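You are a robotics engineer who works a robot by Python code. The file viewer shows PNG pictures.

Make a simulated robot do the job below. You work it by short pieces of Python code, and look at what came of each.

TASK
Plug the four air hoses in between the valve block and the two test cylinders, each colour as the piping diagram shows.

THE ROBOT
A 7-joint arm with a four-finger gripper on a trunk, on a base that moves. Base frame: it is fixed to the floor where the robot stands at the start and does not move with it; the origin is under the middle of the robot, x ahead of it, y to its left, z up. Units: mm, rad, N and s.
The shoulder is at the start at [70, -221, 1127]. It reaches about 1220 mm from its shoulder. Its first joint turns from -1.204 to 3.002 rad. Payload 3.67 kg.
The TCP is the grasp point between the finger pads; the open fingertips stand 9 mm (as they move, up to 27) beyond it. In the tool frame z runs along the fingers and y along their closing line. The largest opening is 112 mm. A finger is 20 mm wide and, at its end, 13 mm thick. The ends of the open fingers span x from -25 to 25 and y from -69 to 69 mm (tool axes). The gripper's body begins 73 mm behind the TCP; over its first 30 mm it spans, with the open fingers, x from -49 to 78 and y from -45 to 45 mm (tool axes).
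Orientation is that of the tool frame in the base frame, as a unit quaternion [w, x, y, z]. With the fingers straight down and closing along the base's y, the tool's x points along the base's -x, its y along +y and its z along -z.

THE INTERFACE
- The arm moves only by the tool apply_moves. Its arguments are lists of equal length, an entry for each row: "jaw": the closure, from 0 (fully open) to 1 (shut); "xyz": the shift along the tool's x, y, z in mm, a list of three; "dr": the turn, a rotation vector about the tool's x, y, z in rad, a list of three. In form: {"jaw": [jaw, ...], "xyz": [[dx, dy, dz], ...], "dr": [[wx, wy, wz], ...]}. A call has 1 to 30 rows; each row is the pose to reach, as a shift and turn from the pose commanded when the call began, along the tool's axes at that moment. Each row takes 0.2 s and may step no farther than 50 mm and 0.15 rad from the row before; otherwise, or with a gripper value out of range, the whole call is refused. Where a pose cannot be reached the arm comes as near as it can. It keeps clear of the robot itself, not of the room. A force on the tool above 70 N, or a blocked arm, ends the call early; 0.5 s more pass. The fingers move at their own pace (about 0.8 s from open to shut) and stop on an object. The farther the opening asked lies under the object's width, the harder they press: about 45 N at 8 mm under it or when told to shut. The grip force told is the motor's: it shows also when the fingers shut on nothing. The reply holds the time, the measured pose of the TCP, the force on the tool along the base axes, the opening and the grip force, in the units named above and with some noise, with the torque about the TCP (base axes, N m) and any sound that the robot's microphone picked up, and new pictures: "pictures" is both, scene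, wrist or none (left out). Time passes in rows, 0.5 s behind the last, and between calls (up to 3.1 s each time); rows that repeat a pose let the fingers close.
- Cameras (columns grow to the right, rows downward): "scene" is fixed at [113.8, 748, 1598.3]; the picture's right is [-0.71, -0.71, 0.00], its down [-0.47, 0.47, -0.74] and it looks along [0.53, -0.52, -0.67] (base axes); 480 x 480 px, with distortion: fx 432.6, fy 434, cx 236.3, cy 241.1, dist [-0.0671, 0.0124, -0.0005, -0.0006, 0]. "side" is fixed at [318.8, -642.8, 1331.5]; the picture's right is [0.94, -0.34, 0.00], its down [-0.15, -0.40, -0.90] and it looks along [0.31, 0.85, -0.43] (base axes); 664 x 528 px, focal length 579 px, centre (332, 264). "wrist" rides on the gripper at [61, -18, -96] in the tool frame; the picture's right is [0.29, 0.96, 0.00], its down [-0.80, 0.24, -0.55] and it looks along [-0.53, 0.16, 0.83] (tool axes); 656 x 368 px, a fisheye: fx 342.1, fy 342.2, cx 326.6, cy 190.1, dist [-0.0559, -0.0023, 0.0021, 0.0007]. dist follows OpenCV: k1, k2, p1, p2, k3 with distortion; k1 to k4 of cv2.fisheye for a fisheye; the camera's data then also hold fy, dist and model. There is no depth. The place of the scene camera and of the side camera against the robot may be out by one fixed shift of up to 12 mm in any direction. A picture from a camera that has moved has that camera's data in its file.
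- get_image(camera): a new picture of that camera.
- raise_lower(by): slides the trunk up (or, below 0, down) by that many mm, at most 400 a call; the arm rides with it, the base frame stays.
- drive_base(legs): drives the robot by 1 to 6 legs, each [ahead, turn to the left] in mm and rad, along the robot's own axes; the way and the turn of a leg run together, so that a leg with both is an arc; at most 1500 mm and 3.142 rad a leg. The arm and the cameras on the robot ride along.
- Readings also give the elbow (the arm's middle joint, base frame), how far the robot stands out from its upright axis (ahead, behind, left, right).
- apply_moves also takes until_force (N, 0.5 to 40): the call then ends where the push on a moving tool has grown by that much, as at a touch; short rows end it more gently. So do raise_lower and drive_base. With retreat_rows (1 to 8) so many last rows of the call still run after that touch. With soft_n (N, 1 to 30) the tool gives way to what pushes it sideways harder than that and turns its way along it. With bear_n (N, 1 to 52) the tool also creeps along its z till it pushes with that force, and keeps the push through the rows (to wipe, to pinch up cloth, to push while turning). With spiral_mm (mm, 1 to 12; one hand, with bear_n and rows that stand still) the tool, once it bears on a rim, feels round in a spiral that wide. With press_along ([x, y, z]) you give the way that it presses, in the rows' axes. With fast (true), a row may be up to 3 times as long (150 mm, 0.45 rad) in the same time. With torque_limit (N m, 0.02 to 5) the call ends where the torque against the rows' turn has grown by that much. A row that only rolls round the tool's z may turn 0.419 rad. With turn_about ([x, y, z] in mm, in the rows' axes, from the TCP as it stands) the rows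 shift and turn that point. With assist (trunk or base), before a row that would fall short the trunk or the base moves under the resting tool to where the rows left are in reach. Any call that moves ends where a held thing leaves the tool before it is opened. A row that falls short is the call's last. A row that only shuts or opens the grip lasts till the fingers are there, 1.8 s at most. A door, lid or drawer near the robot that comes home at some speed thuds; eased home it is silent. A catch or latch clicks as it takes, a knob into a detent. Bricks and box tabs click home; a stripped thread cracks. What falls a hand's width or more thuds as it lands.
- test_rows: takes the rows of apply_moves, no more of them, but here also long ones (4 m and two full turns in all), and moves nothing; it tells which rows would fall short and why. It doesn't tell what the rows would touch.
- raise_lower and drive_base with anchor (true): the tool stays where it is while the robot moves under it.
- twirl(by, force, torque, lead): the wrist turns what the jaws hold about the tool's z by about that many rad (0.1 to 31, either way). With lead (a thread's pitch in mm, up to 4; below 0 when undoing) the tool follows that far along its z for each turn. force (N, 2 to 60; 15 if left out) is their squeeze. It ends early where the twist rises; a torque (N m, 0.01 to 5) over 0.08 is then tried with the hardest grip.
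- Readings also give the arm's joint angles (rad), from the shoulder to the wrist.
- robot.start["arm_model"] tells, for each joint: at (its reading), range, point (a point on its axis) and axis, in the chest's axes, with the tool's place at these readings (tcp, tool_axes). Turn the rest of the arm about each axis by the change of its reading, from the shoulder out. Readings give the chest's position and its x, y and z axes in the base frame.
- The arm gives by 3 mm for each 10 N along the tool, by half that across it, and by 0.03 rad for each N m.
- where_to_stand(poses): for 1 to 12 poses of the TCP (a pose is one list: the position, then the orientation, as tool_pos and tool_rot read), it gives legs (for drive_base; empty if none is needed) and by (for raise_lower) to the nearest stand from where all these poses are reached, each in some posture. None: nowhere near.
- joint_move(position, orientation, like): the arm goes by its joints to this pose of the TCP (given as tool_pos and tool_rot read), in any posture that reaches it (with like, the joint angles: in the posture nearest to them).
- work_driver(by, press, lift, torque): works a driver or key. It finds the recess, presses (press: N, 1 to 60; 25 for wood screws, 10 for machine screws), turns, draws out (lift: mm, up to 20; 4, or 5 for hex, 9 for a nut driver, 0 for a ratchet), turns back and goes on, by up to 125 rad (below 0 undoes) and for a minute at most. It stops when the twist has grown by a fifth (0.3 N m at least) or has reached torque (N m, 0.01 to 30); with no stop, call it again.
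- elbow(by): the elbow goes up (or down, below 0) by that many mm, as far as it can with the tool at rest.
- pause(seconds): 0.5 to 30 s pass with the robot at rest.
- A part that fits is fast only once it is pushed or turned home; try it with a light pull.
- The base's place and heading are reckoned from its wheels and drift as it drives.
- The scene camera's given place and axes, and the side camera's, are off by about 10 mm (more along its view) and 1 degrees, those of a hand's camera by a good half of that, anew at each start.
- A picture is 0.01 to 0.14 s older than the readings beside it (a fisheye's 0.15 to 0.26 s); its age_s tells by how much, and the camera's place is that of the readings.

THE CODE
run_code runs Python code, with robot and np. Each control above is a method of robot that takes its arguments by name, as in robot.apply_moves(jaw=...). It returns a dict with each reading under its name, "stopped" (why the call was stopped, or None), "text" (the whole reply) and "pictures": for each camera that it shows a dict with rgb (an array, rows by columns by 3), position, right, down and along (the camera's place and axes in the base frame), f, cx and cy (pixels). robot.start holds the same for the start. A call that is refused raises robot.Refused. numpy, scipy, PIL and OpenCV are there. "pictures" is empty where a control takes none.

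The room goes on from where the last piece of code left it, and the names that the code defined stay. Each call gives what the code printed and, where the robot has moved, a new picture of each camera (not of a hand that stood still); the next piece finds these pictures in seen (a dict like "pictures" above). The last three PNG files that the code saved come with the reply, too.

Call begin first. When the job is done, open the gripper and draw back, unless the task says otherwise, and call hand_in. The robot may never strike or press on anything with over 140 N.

Request:
begin()

```text
The code runs in /workdir/runs/start0.
time: 0.0
tool_pos: [260.5, 354.6, 1236.2]
tool_rot: [0.0, 0.0, 1.0, 0.0]
contact_force: [-0.4, 0.4, 0.3]
ft_torque: [0.04, 0.04, 0.01]
gripper_width: 111.8
finger_force: 0.0
joint angles: [2.595, -0.148, 1.588, 1.768, 2.567, 1.286, -1.37]
elbow: [337.0, -109.6, 1558.4]
trunk travel left (down, up): [-575.0, 265.0]
robot x, y, heading: [1.9, 0.9, 0.005]
stands out: [420.0, 280.0, 433.0, 300.0]
chest position: [0.4, -0.7, 1127.8]
chest axes: [[1.0, 0.0, -0.0001], [0.0, 1.0, 0.0], [0.0001, 0.0, 1.0]]
at 0 s; pictures: scene, wrist, side
```

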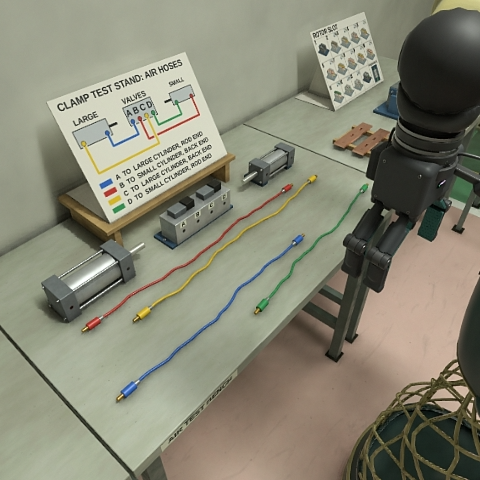

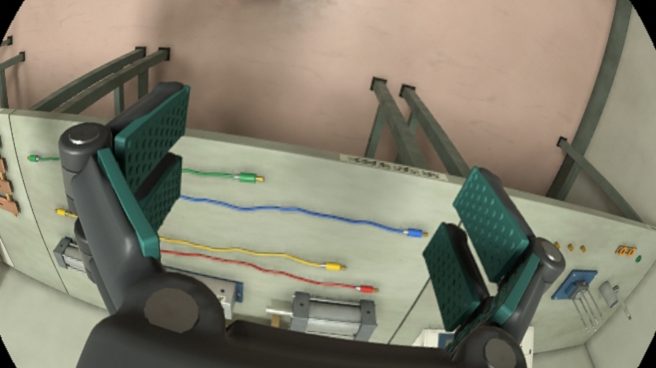

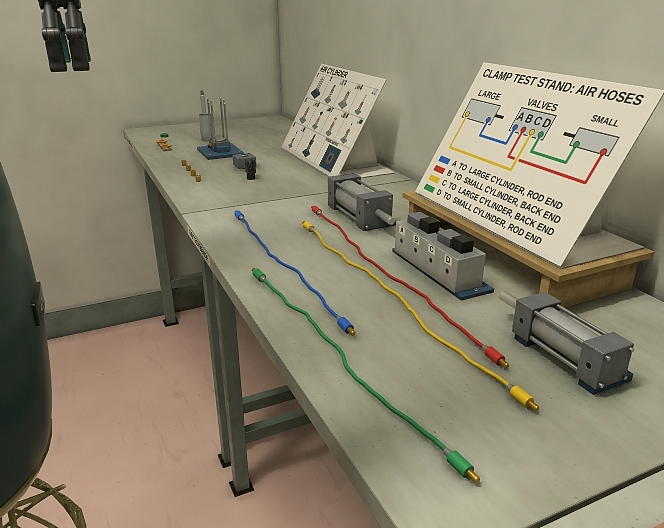

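```python
import cv2, json
from PIL import Image
print(robot.start.keys())
print(robot.start['arm_model'])
for k,v in robot.start['pictures'].items():
    print(k,{a:(b if a!='rgb' else b.shape) for a,b in v.items()})
def save(img,name,s=1,box=None):
    if box is not None:
        x0,y0,x1,y1=box; img=img[y0:y1,x0:x1]
    if s!=1: img=cv2.resize(img,None,fx=s,fy=s,interpolation=cv2.INTER_CUBIC)
    Image.fromarray(img).save(name)
P=robot.start['pictures']
save(P['side']['rgb'],'side.png',3,(330,50,664,420))
save(P['scene']['rgb'],'scene.png',3,(20,60,400,420))
print([m for m in dir(robot) if not m.startswith('_')])
```

```text
dict_keys(['stopped', 'text', 'time', 'tool_pos', 'tool_rot', 'contact_force', 'ft_torque', 'gripper_width', 'finger_force', 'joint angles', 'elbow', 'trunk travel left (down, up)', 'robot x, y, heading', 'stands out', 'chest position', 'chest axes', 'pictures', 'arm_model'])
{'at': [2.59513, -0.14765, 1.58808, 1.76872, 2.56686, 1.28613, -1.37078], 'range': [[-1.15192, 2.96706], [-0.40143, 2.56563], [-2.56563, 2.56563], [0.03491, 2.51327], [-2.86234, 2.86234], [-2.00713, 2.00713], [-3.00197, 3.00197]], 'point': [[69.9, -136.2, 0.1], [69.9, -221.5, 0.1], [150.1, -198.5, 131.9], [333.8, -108.8, 435.3], [322.3, 48.1, 421.6], [260.1, 355.2, 330.1], [260.1, 355.2, 275.1]], 'axis': [[0.0, -1.0, 0.0], [0.8544, 0.0, -0.5196], [0.5139, 0.1472, 0.8451], [-0.853, -0.0171, 0.5217], [-0.1905, 0.9407, -0.2806], [-0.9801, -0.1985, -0.0002], [0.0001, 0.0003, -1.0]], 'slides': [False, False, False, False, False, False, False], 'tcp': [260.1, 355.2, 108.6], 'tool_axes': [[-1.0, 0.0002, -0.0001], [0.0002, 1.0, 0.0003], [0.0001, 0.0003, -1.0]]}
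scene {'position': array([ 113.8,  748. , 1598.3]), 'right': array([-0.7054, -0.7088,  0.    ]), 'down': array([-0.4735,  0.4712, -0.7441]), 'along': array([ 0.5274, -0.5249, -0.668 ]), 'f': 432.6, 'cx': 236.3, 'cy': 241.1, 'fy': 434.0, 'dist': array([-0.0671,  0.0124, -0.0005, -0.0006,  0.    ]), 'model': 'radial', 'age_s': 0.031, 'rgb': (480, 480, 3)}
wrist {'position': array([ 199.7,  337.1, 1331.9]), 'right': array([-2.871e-01,  9.579e-01,  9.000e-04]), 'down': array([0.7974, 0.2385, 0.5543]), 'along': array([ 0.5307,  0.1599, -0.8323]), 'f': 342.1, 'cx': 326.6, 'cy': 190.1, 'fy': 342.2, 'dist': array([-0.0559, -0.0023,  0.0021,  0.0007]), 'model': 'fisheye', 'age_s': 0.195, 'rgb': (368, 656, 3)}
side {'position': array([ 318.8, -642.8, 1331.5]), 'right': array([ 0.9393, -0.3432,  0.    ]), 'down': array([-0.1477, -0.4042, -0.9027]), 'along': array([ 0.3098,  0.8478, -0.4303]), 'f': 579.3, 'cx': 332.0, 'cy': 264.0, 'age_s': 0.038, 'rgb': (528, 664, 3)}
['Refused', 'start']
at 0 s; pictures: side.png, scene.png
```

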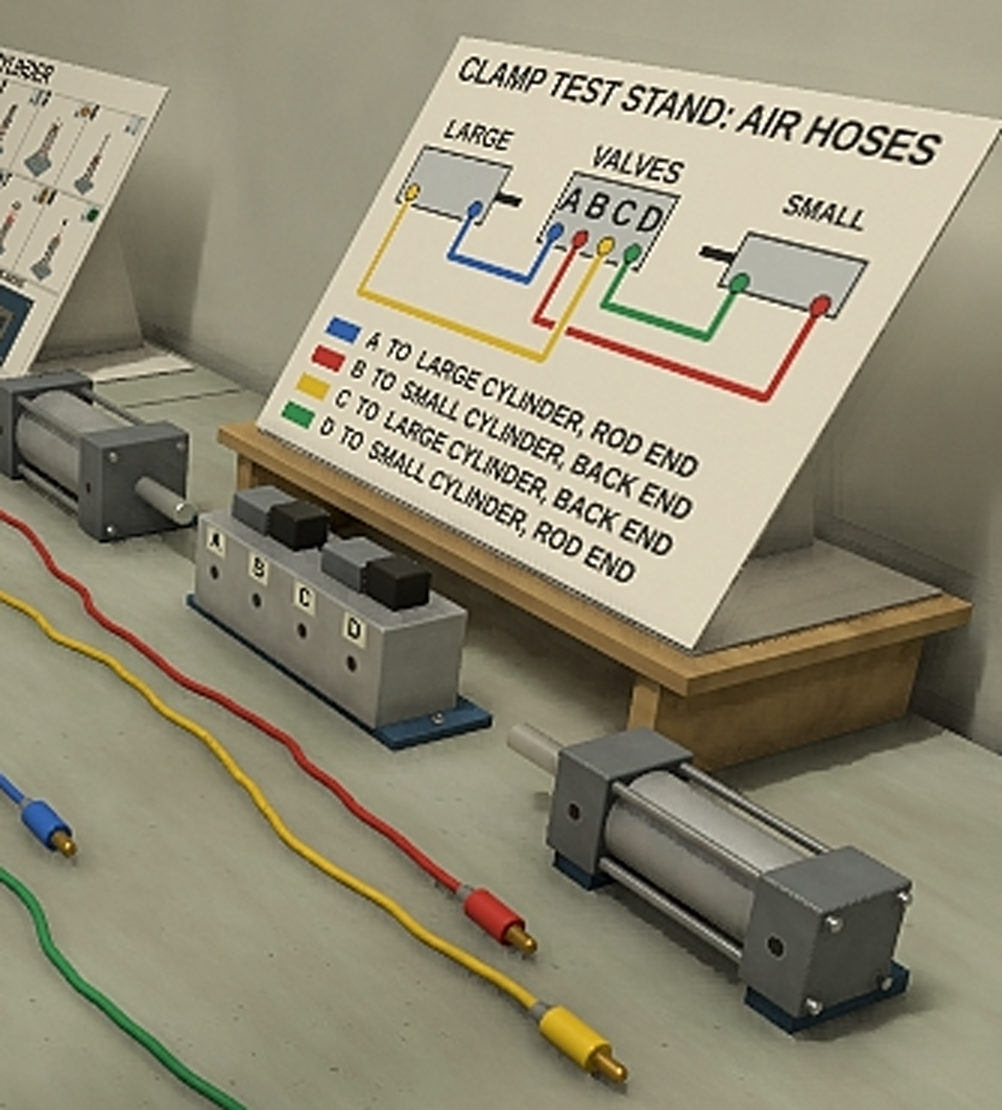

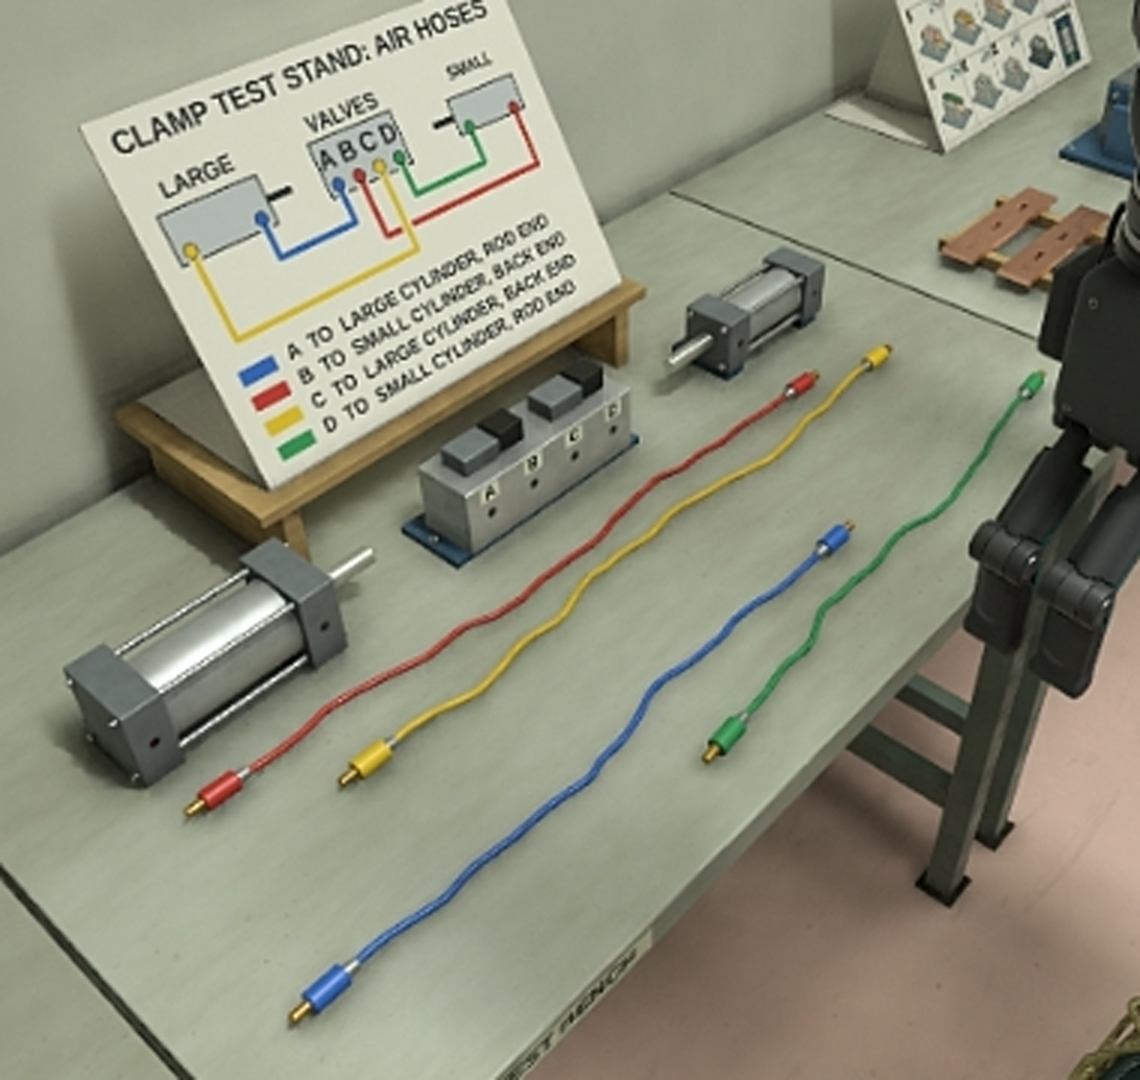

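```python
from scipy.spatial.transform import Rotation as Rot
np.set_printoptions(precision=2,suppress=True,linewidth=160)
def camR(c): return np.stack([c['right'],c['down'],c['along']],1)
def K(c): return np.array([[c['f'],0,c['cx']],[0,c.get('fy',c['f']),c['cy']],[0,0,1.]])
def undist(c,uv):
    uv=np.array(uv,float).reshape(-1,1,2)
    m=c.get('model')
    if m=='fisheye': n=cv2.fisheye.undistortPoints(uv,K(c),np.array(c['dist'],float))
    elif m=='radial': n=cv2.undistortPoints(uv,K(c),np.array(c['dist'],float))
    else: n=cv2.undistortPoints(uv,K(c),None)
    return n.reshape(-1,2)
def ray(c,uv):
    n=undist(c,uv)[0]; d=camR(c)@np.array([n[0],n[1],1]); return np.array(c['position'],float),d/np.linalg.norm(d)
def proj(c,X):
    X=np.array(X,float).reshape(-1,3); Xc=(X-c['position'])@camR(c)
    m=c.get('model')
    if m=='fisheye':
        r=np.hypot(Xc[:,0],Xc[:,1]); th=np.arctan2(r,Xc[:,2]); k=c['dist']
        td=th*(1+k[0]*th**2+k[1]*th**4+k[2]*th**6+k[3]*th**8); s=td/np.maximum(r,1e-9)
        return np.stack([c['f']*Xc[:,0]*s+c['cx'],c['fy']*Xc[:,1]*s+c['cy']],1)
    d=np.array(c['dist'],float) if m=='radial' else None
    return cv2.projectPoints(Xc.reshape(-1,1,3),np.zeros(3),np.zeros(3),K(c),d)[0].reshape(-1,2)
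def tri(obs):
    A=np.zeros((3,3));b=np.zeros(3);rs=[ray(c,uv) for c,uv in obs]
    for o,d in rs:
        M=np.eye(3)-np.outer(d,d);A+=M;b+=M@o
    X=np.linalg.solve(A,b)
    return X,[round(float(np.linalg.norm(np.cross(X-o,d))),1) for o,d in rs]
def onz(c,uv,z):
    o,d=ray(c,uv); return o+d*(z-o[2])/d[2]
sc,sd,wr=P['scene'],P['side'],P['wrist']
S=lambda x,y:(20+(x+.5)/3-.5,60+(y+.5)/3-.5)
D=lambda x,y:(330+(x+.5)/3-.5,50+(y+.5)/3-.5)
pts={'A':(S(492,512),D(214,572)),'B':(S(534,483),D(257,600)),'C':(S(574,455),D(302,631)),'D':(S(613,429),D(351,663)),
'Lrod':(S(324,624),D(88,487)),'Srod':(S(741,347),D(573,811)),'Sback':(S(817,298),D(775,946)),
'redR':(S(802,383),D(494,915)),'yelR':(S(877,356),D(575,1040)),'blueR':(S(835,538),D(44,822)),
'redL':(S(220,791),(317,211)),'yelL':(S(371,759),(309,226)),'blueL':(S(327,986),(240,215)),'grL':(S(727,734),(259,275)),'grR':(S(1032,383),(460,463))}
for k,(a,b) in pts.items(): print(k,*tri([(sc,a),(sd,b)]))
```

```text
A [788.4  262.4  898.45] [0.8, 0.8]
B [792.6  212.73 898.9 ] [1.3, 1.3]
C [796.3  163.06 899.43] [1.1, 1.1]
D [799.43 113.37 900.43] [1.7, 1.7]
Lrod [775.91 437.04 897.77] [1.1, 1.1]
Srod [811.11 -68.11 901.25] [5.0, 5.0]
Sback [ 818.22 -191.37  902.72] [6.9, 6.9]
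redR [753.26 -94.79 873.6 ] [4.4, 4.4]
yelR [ 730.69 -184.1   874.45] [5.0, 5.0]
blueR [589.95  56.91 870.35] [5.2, 5.2]
redL [724.66 568.21 860.89] [0.9, 0.9]
yelL [673.23 475.05 863.7 ] [1.0, 1.0]
blueL [547.82 600.49 861.11] [1.0, 1.0]
grL [511.61 276.05 864.27] [3.8, 3.8]
grR [ 597.43 -256.01  874.94] [7.7, 7.7]
at 0 s; pictures: none, as the robot has not moved
```

```python
def q2R(q): return Rot.from_quat([q[1],q[2],q[3],q[0]]).as_matrix()
def R2q(R):
    q=Rot.from_matrix(R).as_quat(); return [float(q[3]),float(q[0]),float(q[1]),float(q[2])]
R0=np.diag([-1.,1,-1])
def Rz(a): return Rot.from_euler('z',a,degrees=True).as_matrix()
def Ry(a): return Rot.from_euler('y',a,degrees=True).as_matrix()
def Rx(a): return Rot.from_euler('x',a,degrees=True).as_matrix()
def ori(yaw,tilt=0): return Rz(yaw)@Ry(-tilt)@R0   # tilt>0: fingers point forward
print(ori(0,30))
def pose(p,R): return [float(x) for x in p]+R2q(R)
for tilt in (0,20,35):
    ps=[pose([750,570,900],ori(4,tilt)),pose([800,-191,900],ori(4,tilt)),pose([770,213,900],ori(4,tilt)),
    pose([725,568,865],ori(94,tilt)),pose([548,600,865],ori(94,tilt)),pose([511,276,865],ori(94,tilt)),pose([673,475,865],ori(94,tilt)),
    pose([753,-95,865],ori(-86,tilt)),pose([730,-184,865],ori(-86,tilt)),pose([590,57,865],ori(-86,tilt)),pose([597,-256,865],ori(-86,tilt))]
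    r=robot.where_to_stand(poses=ps); print(tilt,r['text'])
for uv in [(135,478),(240,372),(340,262)]: print(onz(sc,uv,855))
for uv in [(182,214),(260,340),(390,520)]: print(onz(sd,uv,860))
save(P['wrist']['rgb'],'w.png',2)
save(P['scene']['rgb'],'scene.png',4,(320,100,480,310))
save(P['side']['rgb'],'side.png',8,(20,0,120,90))
```

```text
[[-0.87  0.    0.5 ]
 [ 0.    1.    0.  ]
 [-0.5   0.   -0.87]]
0 legs: [[0.0, 0.785], [212.1, 0.0], [0.0, -0.785]]
by: 0.0
20 legs: [[0.0, 1.25], [237.2, 0.0], [0.0, -1.25]]
by: 0.0
35 legs: [[0.0, 1.107], [167.7, 0.0], [0.0, -1.107]]
by: 0.0
[409.76 685.16 855.  ]
[427.72 425.39 855.  ]
[467.1   37.68 855.  ]
[424.95 657.15 860.  ]
[468.04  76.77 860.  ]
[ 511.32 -281.84  860.  ]
at 0 s; pictures: scene, wrist, side, w.png, scene.png, side.png
```

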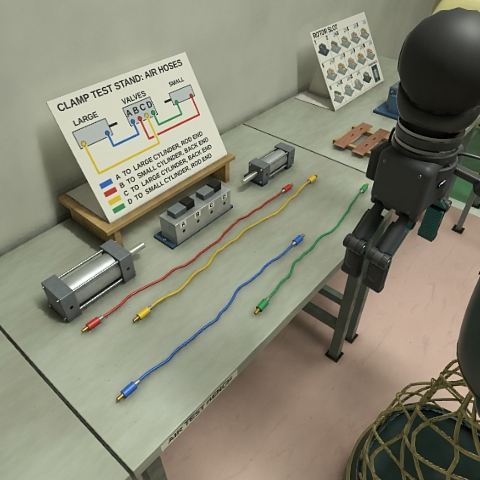

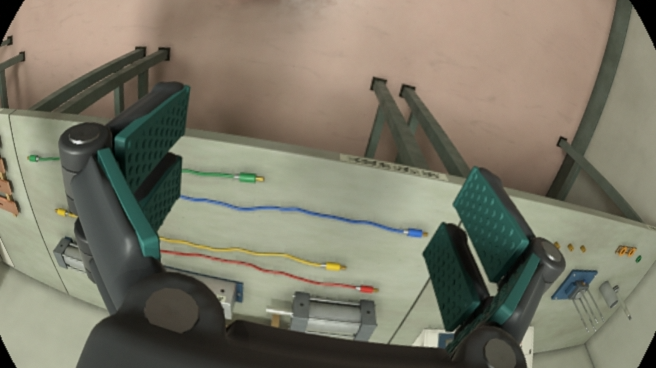

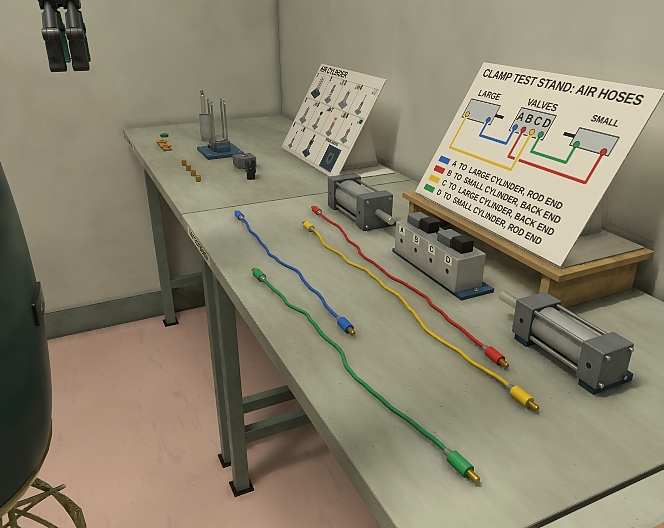

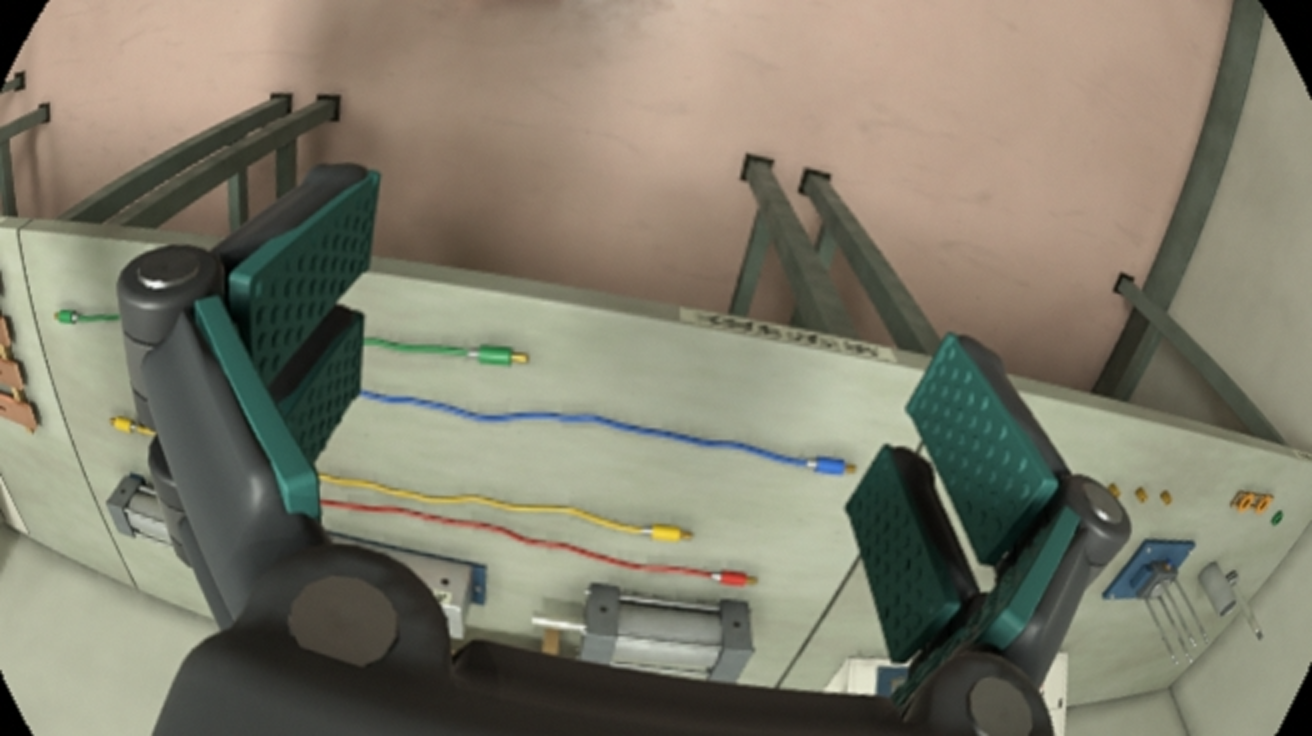

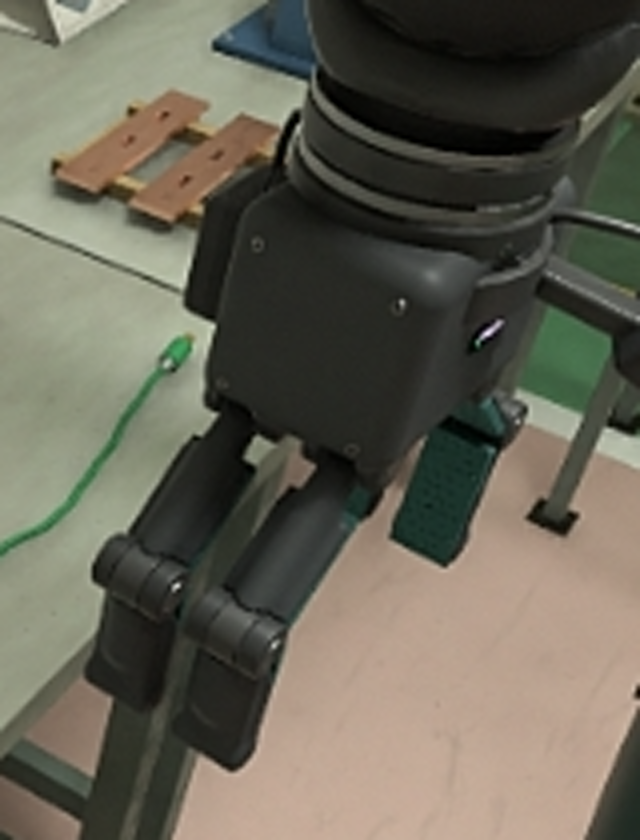

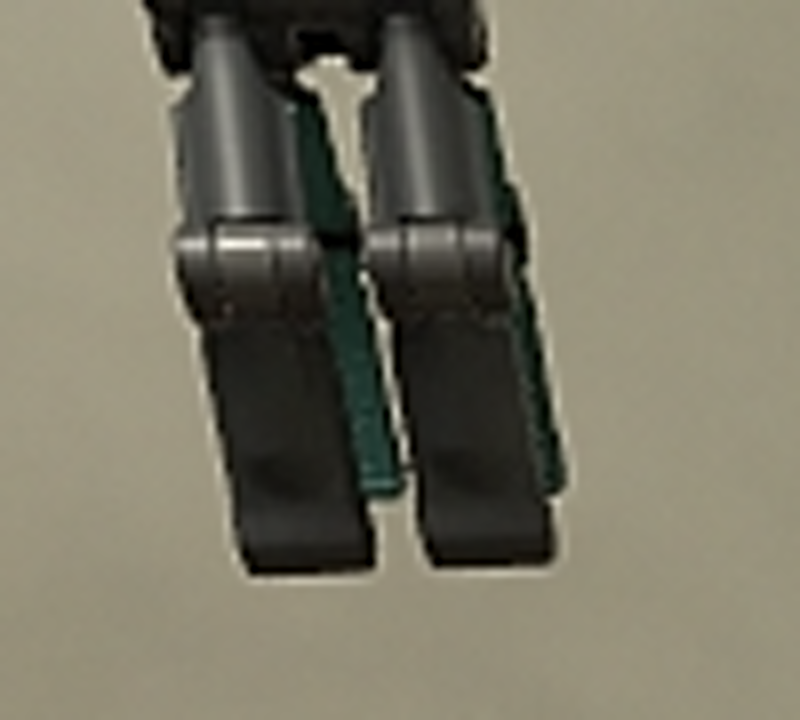

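```python
ST={'r':robot.start,'jaw':0.0}
def upd(r):
    ST['r']=r; return r
def cur():
    r=ST['r']; return np.array(r['tool_pos'],float),q2R(r['tool_rot'])
def brief(r=None):
    r=r or ST['r']; p,R=np.array(r['tool_pos']),q2R(r['tool_rot'])
    e=Rot.from_matrix(R@R0.T).as_euler('ZYX',degrees=True)
    print('t',r['time'],'p',p,'yaw/tilt/roll',np.array([e[0],-e[1],e[2]]),'F',np.array(r['contact_force']),'T',np.array(r['ft_torque']),'w',r['gripper_width'],'ff',r['finger_force'],'stop',r['stopped'])
    ex=[l for l in r['text'].split('\n') if l.split(':')[0] not in ('time','tool_pos','tool_rot','contact_force','ft_torque','gripper_width','finger_force','joint angles','elbow','trunk travel left (down, up)','robot x, y, heading','stands out','chest position','chest axes')]
    if ex: print('   ',ex)
def mkrows(wps,step=30,astep=0.12,jaw=None,hold=0,ease=True):
    p0,Rr=cur(); pa,Ra=p0,Rr; xyz=[];dr=[]
    for pb,Rb in wps:
        pb=np.array(pb,float); Rb=Ra if Rb is None else Rb
        rv=Rot.from_matrix(Ra.T@Rb).as_rotvec()
        n=max(1,int(np.ceil(max(np.linalg.norm(pb-pa)/step,np.linalg.norm(rv)/astep))))
        for i in range(1,n+1):
            s=i/n; p=pa+(pb-pa)*s; R=Ra@Rot.from_rotvec(rv*s).as_matrix()
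            xyz.append((Rr.T@(p-p0)).tolist()); dr.append(Rot.from_matrix(Rr.T@R).as_rotvec().tolist())
        pa,Ra=pb,Rb
    for i in range(hold): xyz.append(xyz[-1]);dr.append(dr[-1])
    j=ST['jaw'] if jaw is None else jaw
    return dict(jaw=[float(j)]*len(xyz),xyz=xyz,dr=dr)
def go(p,R=None,jaw=None,step=30,astep=0.12,hold=0,quiet=False,**kw):
    p=np.array(p,float)
    if R is None: R=cur()[1]
    if jaw is not None: ST['jaw']=jaw
    while True:
        rows=mkrows([(p,R)],step,astep,hold=hold); n=len(rows['jaw'])
        last=n<=30
        if not last:
            k=min(30,n-hold-1); rows={a:b[:k] for a,b in rows.items()}
        r=upd(robot.apply_moves(**rows,**kw))
        if r['stopped'] or last: break
    if not quiet or r['stopped']: brief()
    return r
def test(wps):
    p0,Rr=cur()
    xyz=[(Rr.T@(np.array(p)-p0)).tolist() for p,R in wps]; dr=[Rot.from_matrix(Rr.T@R).as_rotvec().tolist() for p,R in wps]
    r=robot.test_rows(jaw=[ST['jaw']]*len(xyz),xyz=xyz,dr=dr); print(r['text']); return r
test([([400,100,1150],R0)])
r=go([400,100,1150],R0); print(r['text'])
```

```text
every row is in reach
t 2.8 p [ 398.   100.9 1148.4] yaw/tilt/roll [ 0.   -0.    0.11] F [-0.1  0.4 -0.7] T [ 0.01 -0.05  0.01] w 111.8 ff 0.1 stop None
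    ["joints allow a turn about the tool's z of: [5.061, -1.92]"]
time: 2.8
tool_pos: [398.0, 100.9, 1148.4]
tool_rot: [0.0, 0.0, 1.0, 0.001]
contact_force: [-0.1, 0.4, -0.7]
ft_torque: [0.01, -0.05, 0.01]
gripper_width: 111.8
finger_force: 0.1
joint angles: [2.393, 0.351, 1.401, 2.197, 2.299, 1.269, -1.478]
elbow: [417.2, -366.2, 1488.7]
joints allow a turn about the tool's z of: [5.061, -1.92]
trunk travel left (down, up): [-575.0, 265.0]
robot x, y, heading: [1.9, 0.9, 0.005]
stands out: [506.0, 280.0, 300.0, 445.0]
chest position: [0.4, -0.4, 1127.5]
chest axes: [[1.0, 0.0001, -0.0001], [-0.0001, 1.0, -0.0003], [0.0001, 0.0003, 1.0]]
at 3 s; pictures: scene, wrist, side
```

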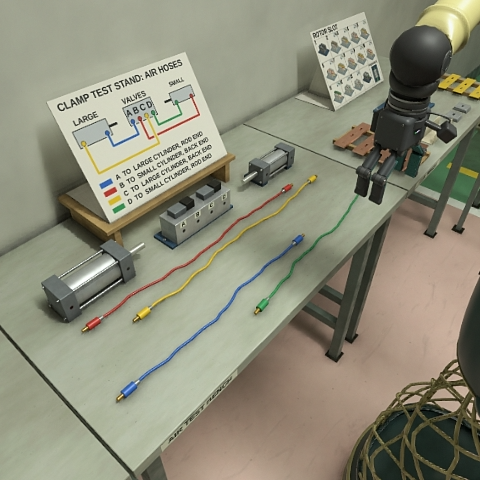

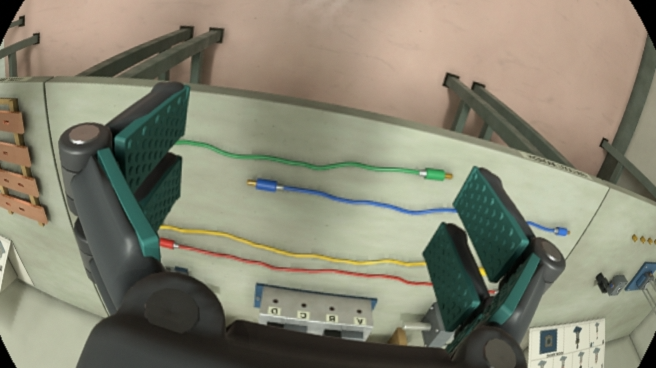

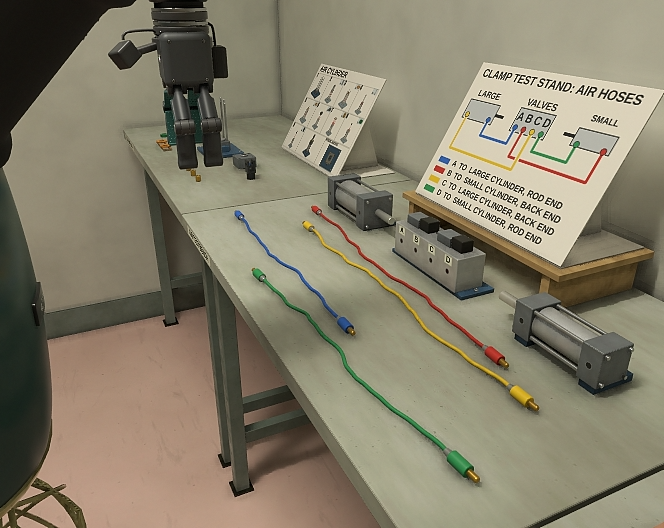

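```python
from scipy.optimize import least_squares
AM=robot.start['arm_model']; AT=np.array(AM['at']);RG=np.array(AM['range']);PT=np.array(AM['point']);AX=np.array(AM['axis']);AX/=np.linalg.norm(AX,axis=1)[:,None]
def fk(q):
    R=np.eye(3);t=np.zeros(3);pts=[]
    for i in range(7):
        pts.append(R@PT[i]+t)
        Ri=Rot.from_rotvec(AX[i]*(q[i]-AT[i])).as_matrix()
        t=R@(PT[i]-Ri@PT[i])+t; R=R@Ri
    return R@np.array(AM['tcp'])+t,R@np.array(AM['tool_axes']).T,np.array(pts)
q=np.array(ST['r']['joint angles']); print(fk(q)[0]+ST['r']['chest position'],fk(q)[2][3]+ST['r']['chest position'])
def ik(p,R,q0,base=(0,0,0),cz=1127.5,wq=3):
    Rb=Rz(np.degrees(base[2])); pc=Rb.T@(np.array(p,float)-[base[0],base[1],cz]); Rc=Rb.T@R
    def f(q):
        a,B,_=fk(q); return np.r_[a-pc,300*Rot.from_matrix(Rc.T@B).as_rotvec(),wq*(q-q0)]
    s=least_squares(f,np.clip(q0,RG[:,0]+.06,RG[:,1]-.06),bounds=(RG[:,0]+.05,RG[:,1]-.05))
    return s.x,np.linalg.norm(s.fun[:6]),Rb@fk(s.x)[2][3]+[base[0],base[1],cz]
tg={'Lb':([750,570,900],4),'Sb':([800,-191,900],4),'B':([770,213,900],4),'rL':([725,568,880],94),'bL':([548,600,880],94),'gL':([511,276,880],94),'rR':([753,-95,880],-86),'yR':([730,-184,880],-86),'bR':([590,57,880],-86),'gR':([597,-256,880],-86)}
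for base,cz in (((60,330,0),1127.5),((60,330,0),1300)):
  for q0 in ([1.6,0.6,0.8,1.6,-0.9,-1.3,0.7],):
    print(base,cz)
    for k,(p,y) in tg.items():
        q,e,el=ik(p,ori(y),np.array(q0),base,cz); print(k,q,round(e,1),el)
```

```text
[ 400.     99.99 1150.35] [ 415.56 -366.81 1490.28]
(60, 330, 0) 1127.5
Lb [ 1.98 -0.03  1.05  1.53 -1.08 -1.11  1.26] 0.0 [ 612.31  153.57 1319.95]
Sb [ 2.1   1.12  0.85  1.65 -1.36 -1.32  0.35] 0.0 [ 358.75 -347.85 1233.05]
B [ 2.05  0.6   0.93  1.88 -1.27 -1.14  1.02] 0.0 [ 535.47 -160.61 1314.25]
rL [ 1.85  0.04  1.19  1.59 -1.28 -1.21 -0.19] 0.0 [ 633.72  122.86 1260.67]
bL [ 1.88 -0.03  1.26  1.89 -1.35 -1.18  0.19] 0.0 [ 626.81  158.65 1276.97]
gL [ 1.96  0.63  1.11  2.43 -1.53 -1.19  0.08] 0.0 [ 543.4  -169.87 1280.14]
rR [ 2.19  1.07  0.72  1.86 -1.37 -1.21  2.14] 0.1 [ 368.2  -334.9  1263.08]
yR [ 2.11  1.26  0.86  1.83 -1.46 -1.35  2.  ] 0.1 [ 301.32 -377.97 1203.16]
bR [ 2.08  1.12  0.92  2.33 -1.53 -1.29  2.64] 0.1 [ 362.08 -346.17 1233.  ]
gR [ 1.92  1.62  1.18  2.02 -1.6  -1.54  1.91] 0.1 [ 142.06 -412.55 1117.38]
(60, 330, 0) 1300
Lb [ 1.77 -0.08  0.94  1.46 -1.24 -0.97  1.31] 0.0 [ 639.27  181.56 1383.44]
Sb [ 1.89  1.04  0.75  1.58 -1.39 -1.03  0.35] 0.0 [ 406.97 -328.55 1363.07]
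B [ 1.83  0.54  0.86  1.82 -1.47 -0.96  1.1 ] 0.1 [ 580.64 -136.14 1393.51]
rL [ 1.68 -0.03  1.03  1.51 -1.41 -1.04 -0.17] 0.0 [ 647.48  156.63 1339.35]
bL [ 1.7  -0.11  1.06  1.81 -1.57 -1.04  0.25] 0.0 [ 641.68  196.17 1346.31]
gL [ 1.74  0.52  0.88  2.34 -1.91 -1.04  0.21] 0.1 [ 592.55 -125.51 1354.3 ]
rR [ 2.16  0.44 -0.02  1.79 -0.61 -0.4   1.69] 0.1 [ 539.67 -114.62 1532.59]
yR [ 2.2   0.61 -0.05  1.75 -0.74 -0.45  1.64] 0.1 [ 494.06 -192.05 1521.01]
bR [ 1.67  1.08  0.98  2.24 -1.86 -1.15  2.71] 0.1 [ 401.83 -336.21 1305.92]
gR [ 2.33  0.64 -0.36  1.94 -0.55 -0.26  1.33] 0.1 [ 450.85 -211.25 1557.97]
at 3 s; pictures: none, as the robot has not moved
```

```python
r=upd(robot.drive_base(legs=[[0,1.42],[330,0],[0,-1.42]])); print(r['text'])
```

```text
time: 11.9
tool_pos: [449.0, 414.1, 1148.6]
tool_rot: [0.0, 0.008, 1.0, 0.001]
contact_force: [0.5, 0.2, 0.0]
ft_torque: [0.01, 0.01, -0.02]
gripper_width: 111.8
finger_force: 0.0
joint angles: [2.391, 0.349, 1.401, 2.197, 2.297, 1.269, -1.477]
elbow: [459.0, -50.4, 1486.6]
trunk travel left (down, up): [-575.0, 265.0]
robot x, y, heading: [44.7, 322.2, -0.014]
stands out: [506.0, 280.0, 300.0, 446.0]
chest position: [45.6, 319.7, 1126.6]
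chest axes: [[0.9999, -0.0155, -0.0002], [0.0155, 0.9999, 0.0], [0.0002, 0.0, 1.0]]
at 12 s; pictures: scene, wrist, side
```

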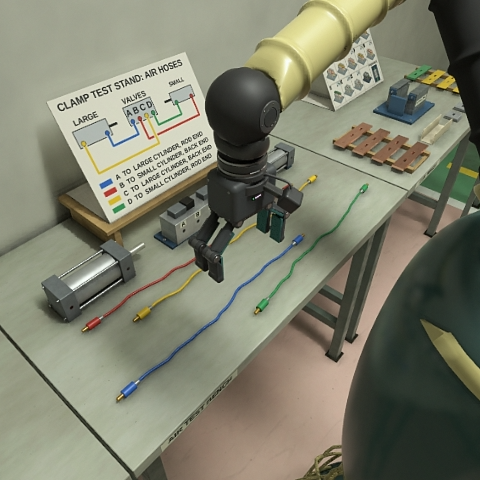

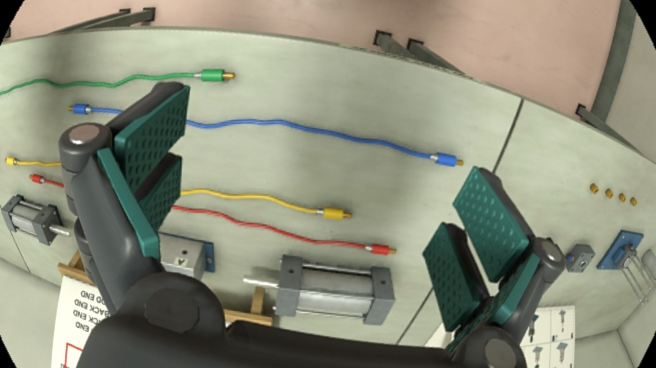

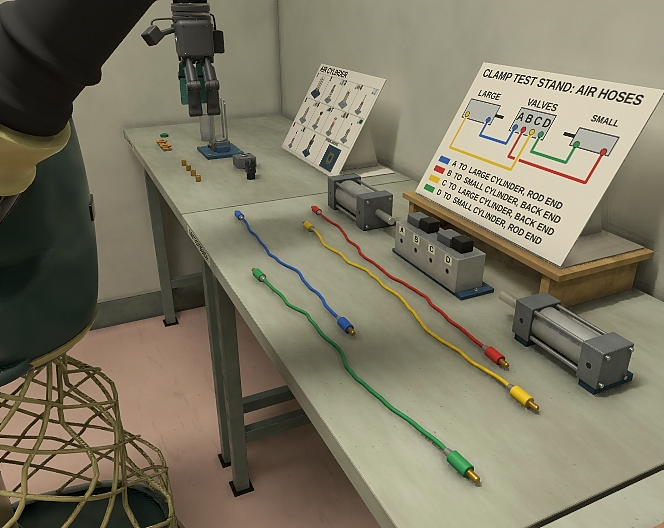

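```python
BASE=(45.6,319.7,-0.0155)
q,e,el=ik([520,350,1180],R0,np.array([2.3,0.35,1.1,2.1,-0.9,-1.15,1.4]),BASE,1126.6); print(q,e,el)
q1=np.array(ST['r']['joint angles'])
for s in np.linspace(0,1,7): print(fk(q1+(q-q1)*s)[0]+[45,320,1127])
try:
    r=upd(robot.joint_move(position=[520,350,1180],orientation=R2q(R0),like=q.tolist())); print(r['text'])
except robot.Refused as ex: print('refused',ex)
```

```text
[ 2.5   0.46  1.23  2.12 -0.79 -1.3   1.39] 0.007481465270282716 [ 408.57 -107.04 1503.71]
[ 444.63  420.91 1148.72]
[ 535.32  515.35 1195.08]
[ 546.4   584.53 1278.89]
[ 487.49  604.78 1322.13]
[ 427.65  566.34 1288.85]
[ 435.25  476.45 1215.8 ]
[ 518.88  357.65 1180.39]
time: 17.8
tool_pos: [519.3, 349.7, 1180.7]
tool_rot: [0.0, -0.001, 1.0, 0.003]
contact_force: [-0.3, 0.5, 0.1]
ft_torque: [0.01, -0.04, 0.01]
gripper_width: 111.8
finger_force: 0.1
joint angles: [2.555, 0.443, 1.166, 2.128, -0.749, -1.258, 1.344]
elbow: [390.7, -100.8, 1520.7]
trunk travel left (down, up): [-575.0, 265.0]
robot x, y, heading: [44.7, 322.2, -0.012]
stands out: [525.0, 280.0, 300.0, 501.0]
chest position: [45.5, 319.7, 1126.6]
chest axes: [[0.9999, -0.0145, -0.0001], [0.0145, 0.9999, 0.0001], [0.0001, -0.0001, 1.0]]
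at 18 s; pictures: scene, wrist, side
```

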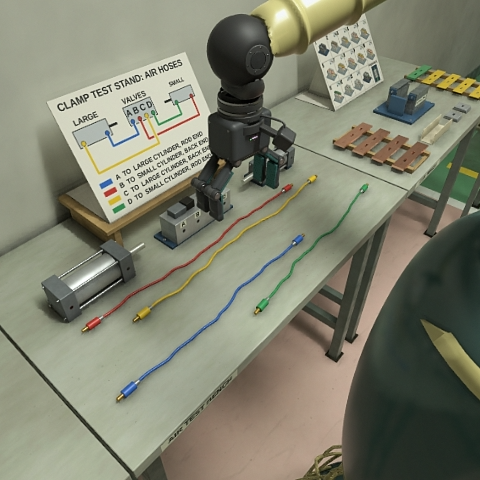

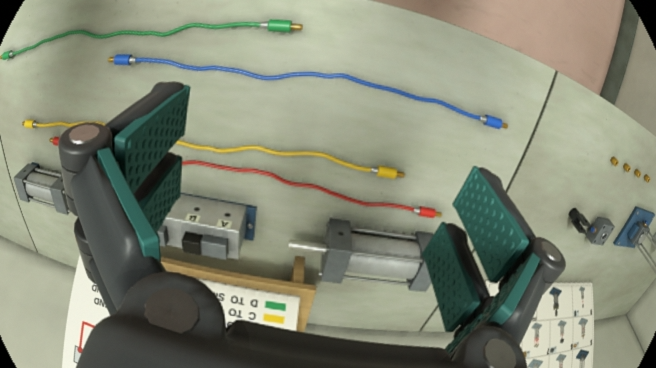

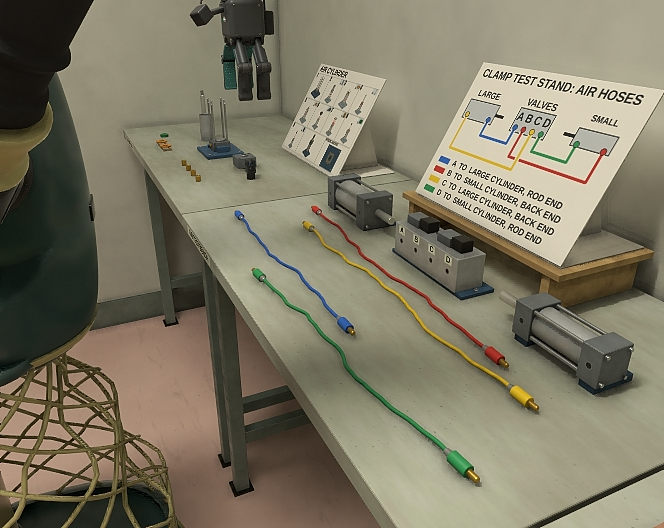

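```python
V={}
def snap(name=None,n=1):
    r=upd(robot.pause(seconds=0.5))
    g=robot.get_image(camera='wrist'); c=dict(g['pictures']['wrist'])
    if n>1:
        ims=[c['rgb'].astype(float)]+[robot.get_image(camera='wrist')['pictures']['wrist']['rgb'].astype(float) for i in range(n-1)]
        c['rgb']=np.mean(ims,0).round().astype(np.uint8)
    c['tp'],c['tR']=cur(); c['w']=r['gripper_width']
    if name: V[name]=c
    return c
go([680,190,980],ori(0)); c=snap('v0')
g=robot.get_image(camera='wrist'); print({k:v for k,v in g.items() if k!='pictures'})
print(c['tR'].T@(c['position']-c['tp']), np.round(c['tR'].T@camR(c),4).tolist())
save(c['rgb'],'w.png',2)
```

```text
t 20.6 p [680.  189.6 980.6] yaw/tilt/roll [ 0.23 -0.12 -0.46] F [ 0.5  0.7 -0.5] T [-0.05 -0.02 -0.01] w 111.8 ff 0.0 stop None
    ["joints allow a turn about the tool's z of: [3.142, -4.189]"]
{'stopped': None, 'text': 'taken', 'taken': ''}
[ 60.43 -19.05 -96.03] [[0.2882, -0.7971, -0.5307], [0.9576, 0.2408, 0.1582], [0.0016, -0.5538, 0.8327]]
at 21 s; pictures: scene, wrist, side, w.png
```

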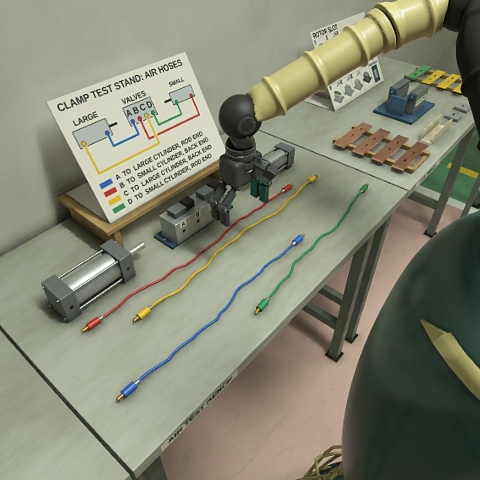

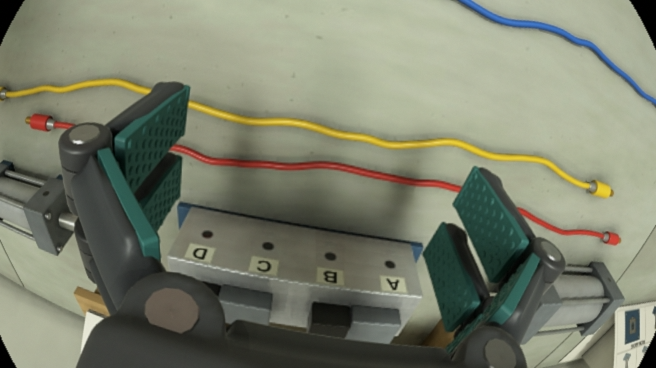

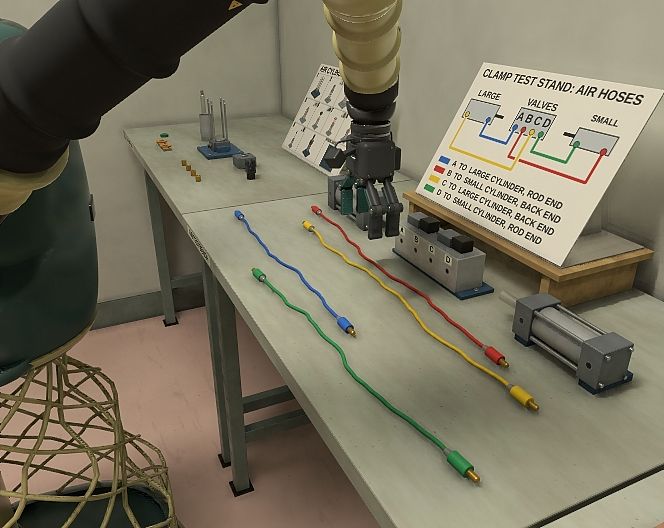

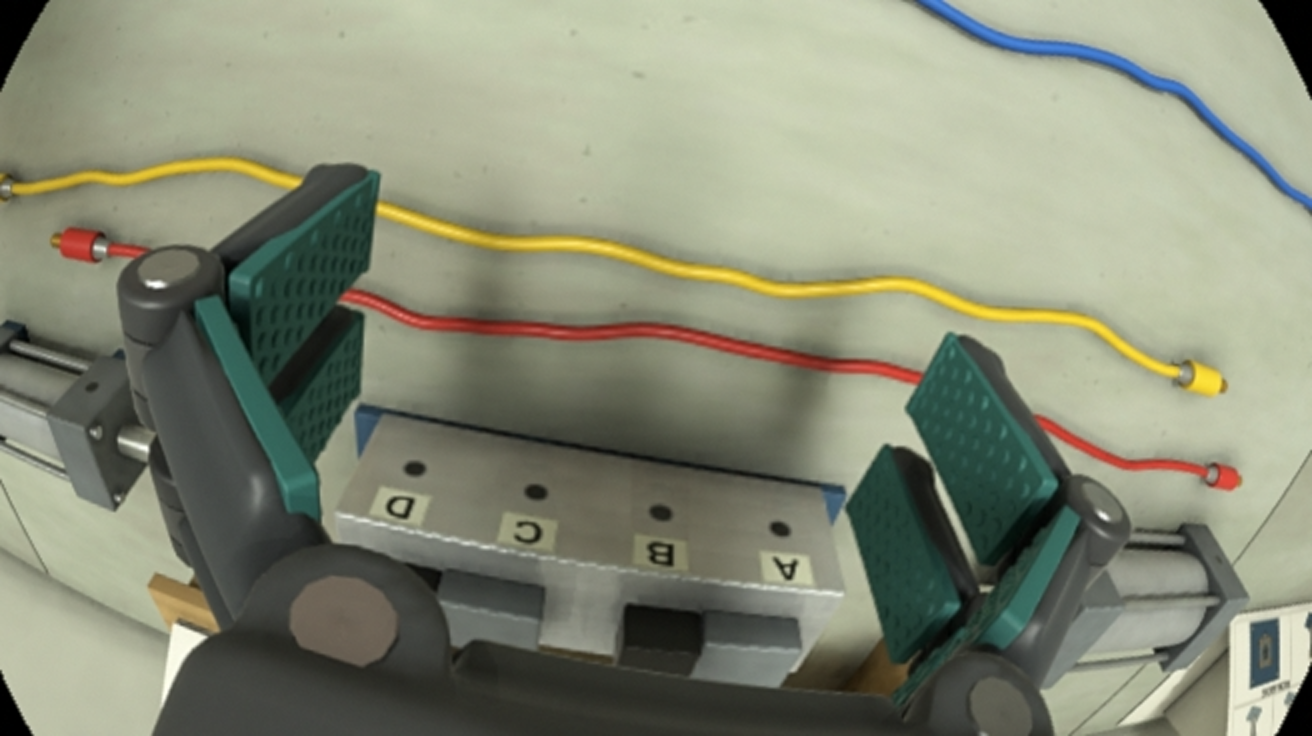

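```python
views=[('v1',[715,190,950],0,0),('v2',[690,130,975],35,10),('v3',[690,250,975],-35,10),('v4',[690,190,945],0,35),('v5',[700,120,985],70,0),('v6',[700,260,985],-70,0),('v7',[620,190,990],0,25),('v8',[730,190,1020],0,-10)]
for n,p,y,t in views:
    r=go(p,ori(y,t),quiet=True)
    if r['stopped']: break
    c=snap(n); print(n,c['tp'],c['tR'].T@(c['position']-c['tp']),np.array(ST['r']['joint angles']))
def sheet(names,fn,s=1,cols=2):
    ims=[V[n]['rgb'] if isinstance(n,str) else n for n in names]
    while len(ims)%cols: ims.append(np.zeros_like(ims[0]))
    save(np.vstack([np.hstack(ims[i:i+cols]) for i in range(0,len(ims),cols)]),fn,s)
sheet([v[0] for v in views],'sheet.png')
```

```text
v1 [715.6 189.3 949.2] [ 61.88 -16.61 -97.31] [ 2.23  0.58  0.83  1.98 -1.17 -1.09  1.08]
v2 [689.9 131.5 975.6] [ 60.48 -18.2  -96.27] [ 2.29  0.82  0.85  2.13 -1.32 -1.05  0.48]
v3 [689.  249.8 974.3] [ 60.97 -16.57 -96.86] [ 2.33  0.43  0.82  2.07 -1.25 -1.04  1.92]
v4 [691.1 189.3 945.4] [ 60.61 -17.58 -96.56] [ 2.39  0.54  0.64  2.34 -2.09 -0.87  1.9 ]
v5 [700.8 119.8 985.1] [ 60.78 -17.01 -97.08] [ 2.4   0.66  0.69  2.03 -1.08 -1.08 -0.28]
v6 [699.7 261.5 985. ] [ 60.56 -18.46 -96.6 ] [ 2.58  0.07  0.41  1.97 -0.42 -0.72  1.86]
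v7 [618.1 189.4 988.8] [ 59.04 -17.94 -96.39] [ 2.87 -0.16  0.18  2.41 -1.22 -0.    1.45]
v8 [ 730.4  191.4 1022.7] [ 59.73 -18.19 -96.08] [ 2.44  0.38  0.59  1.82 -0.65 -1.12  0.7 ]
at 45 s; pictures: scene, wrist, side, sheet.png
```

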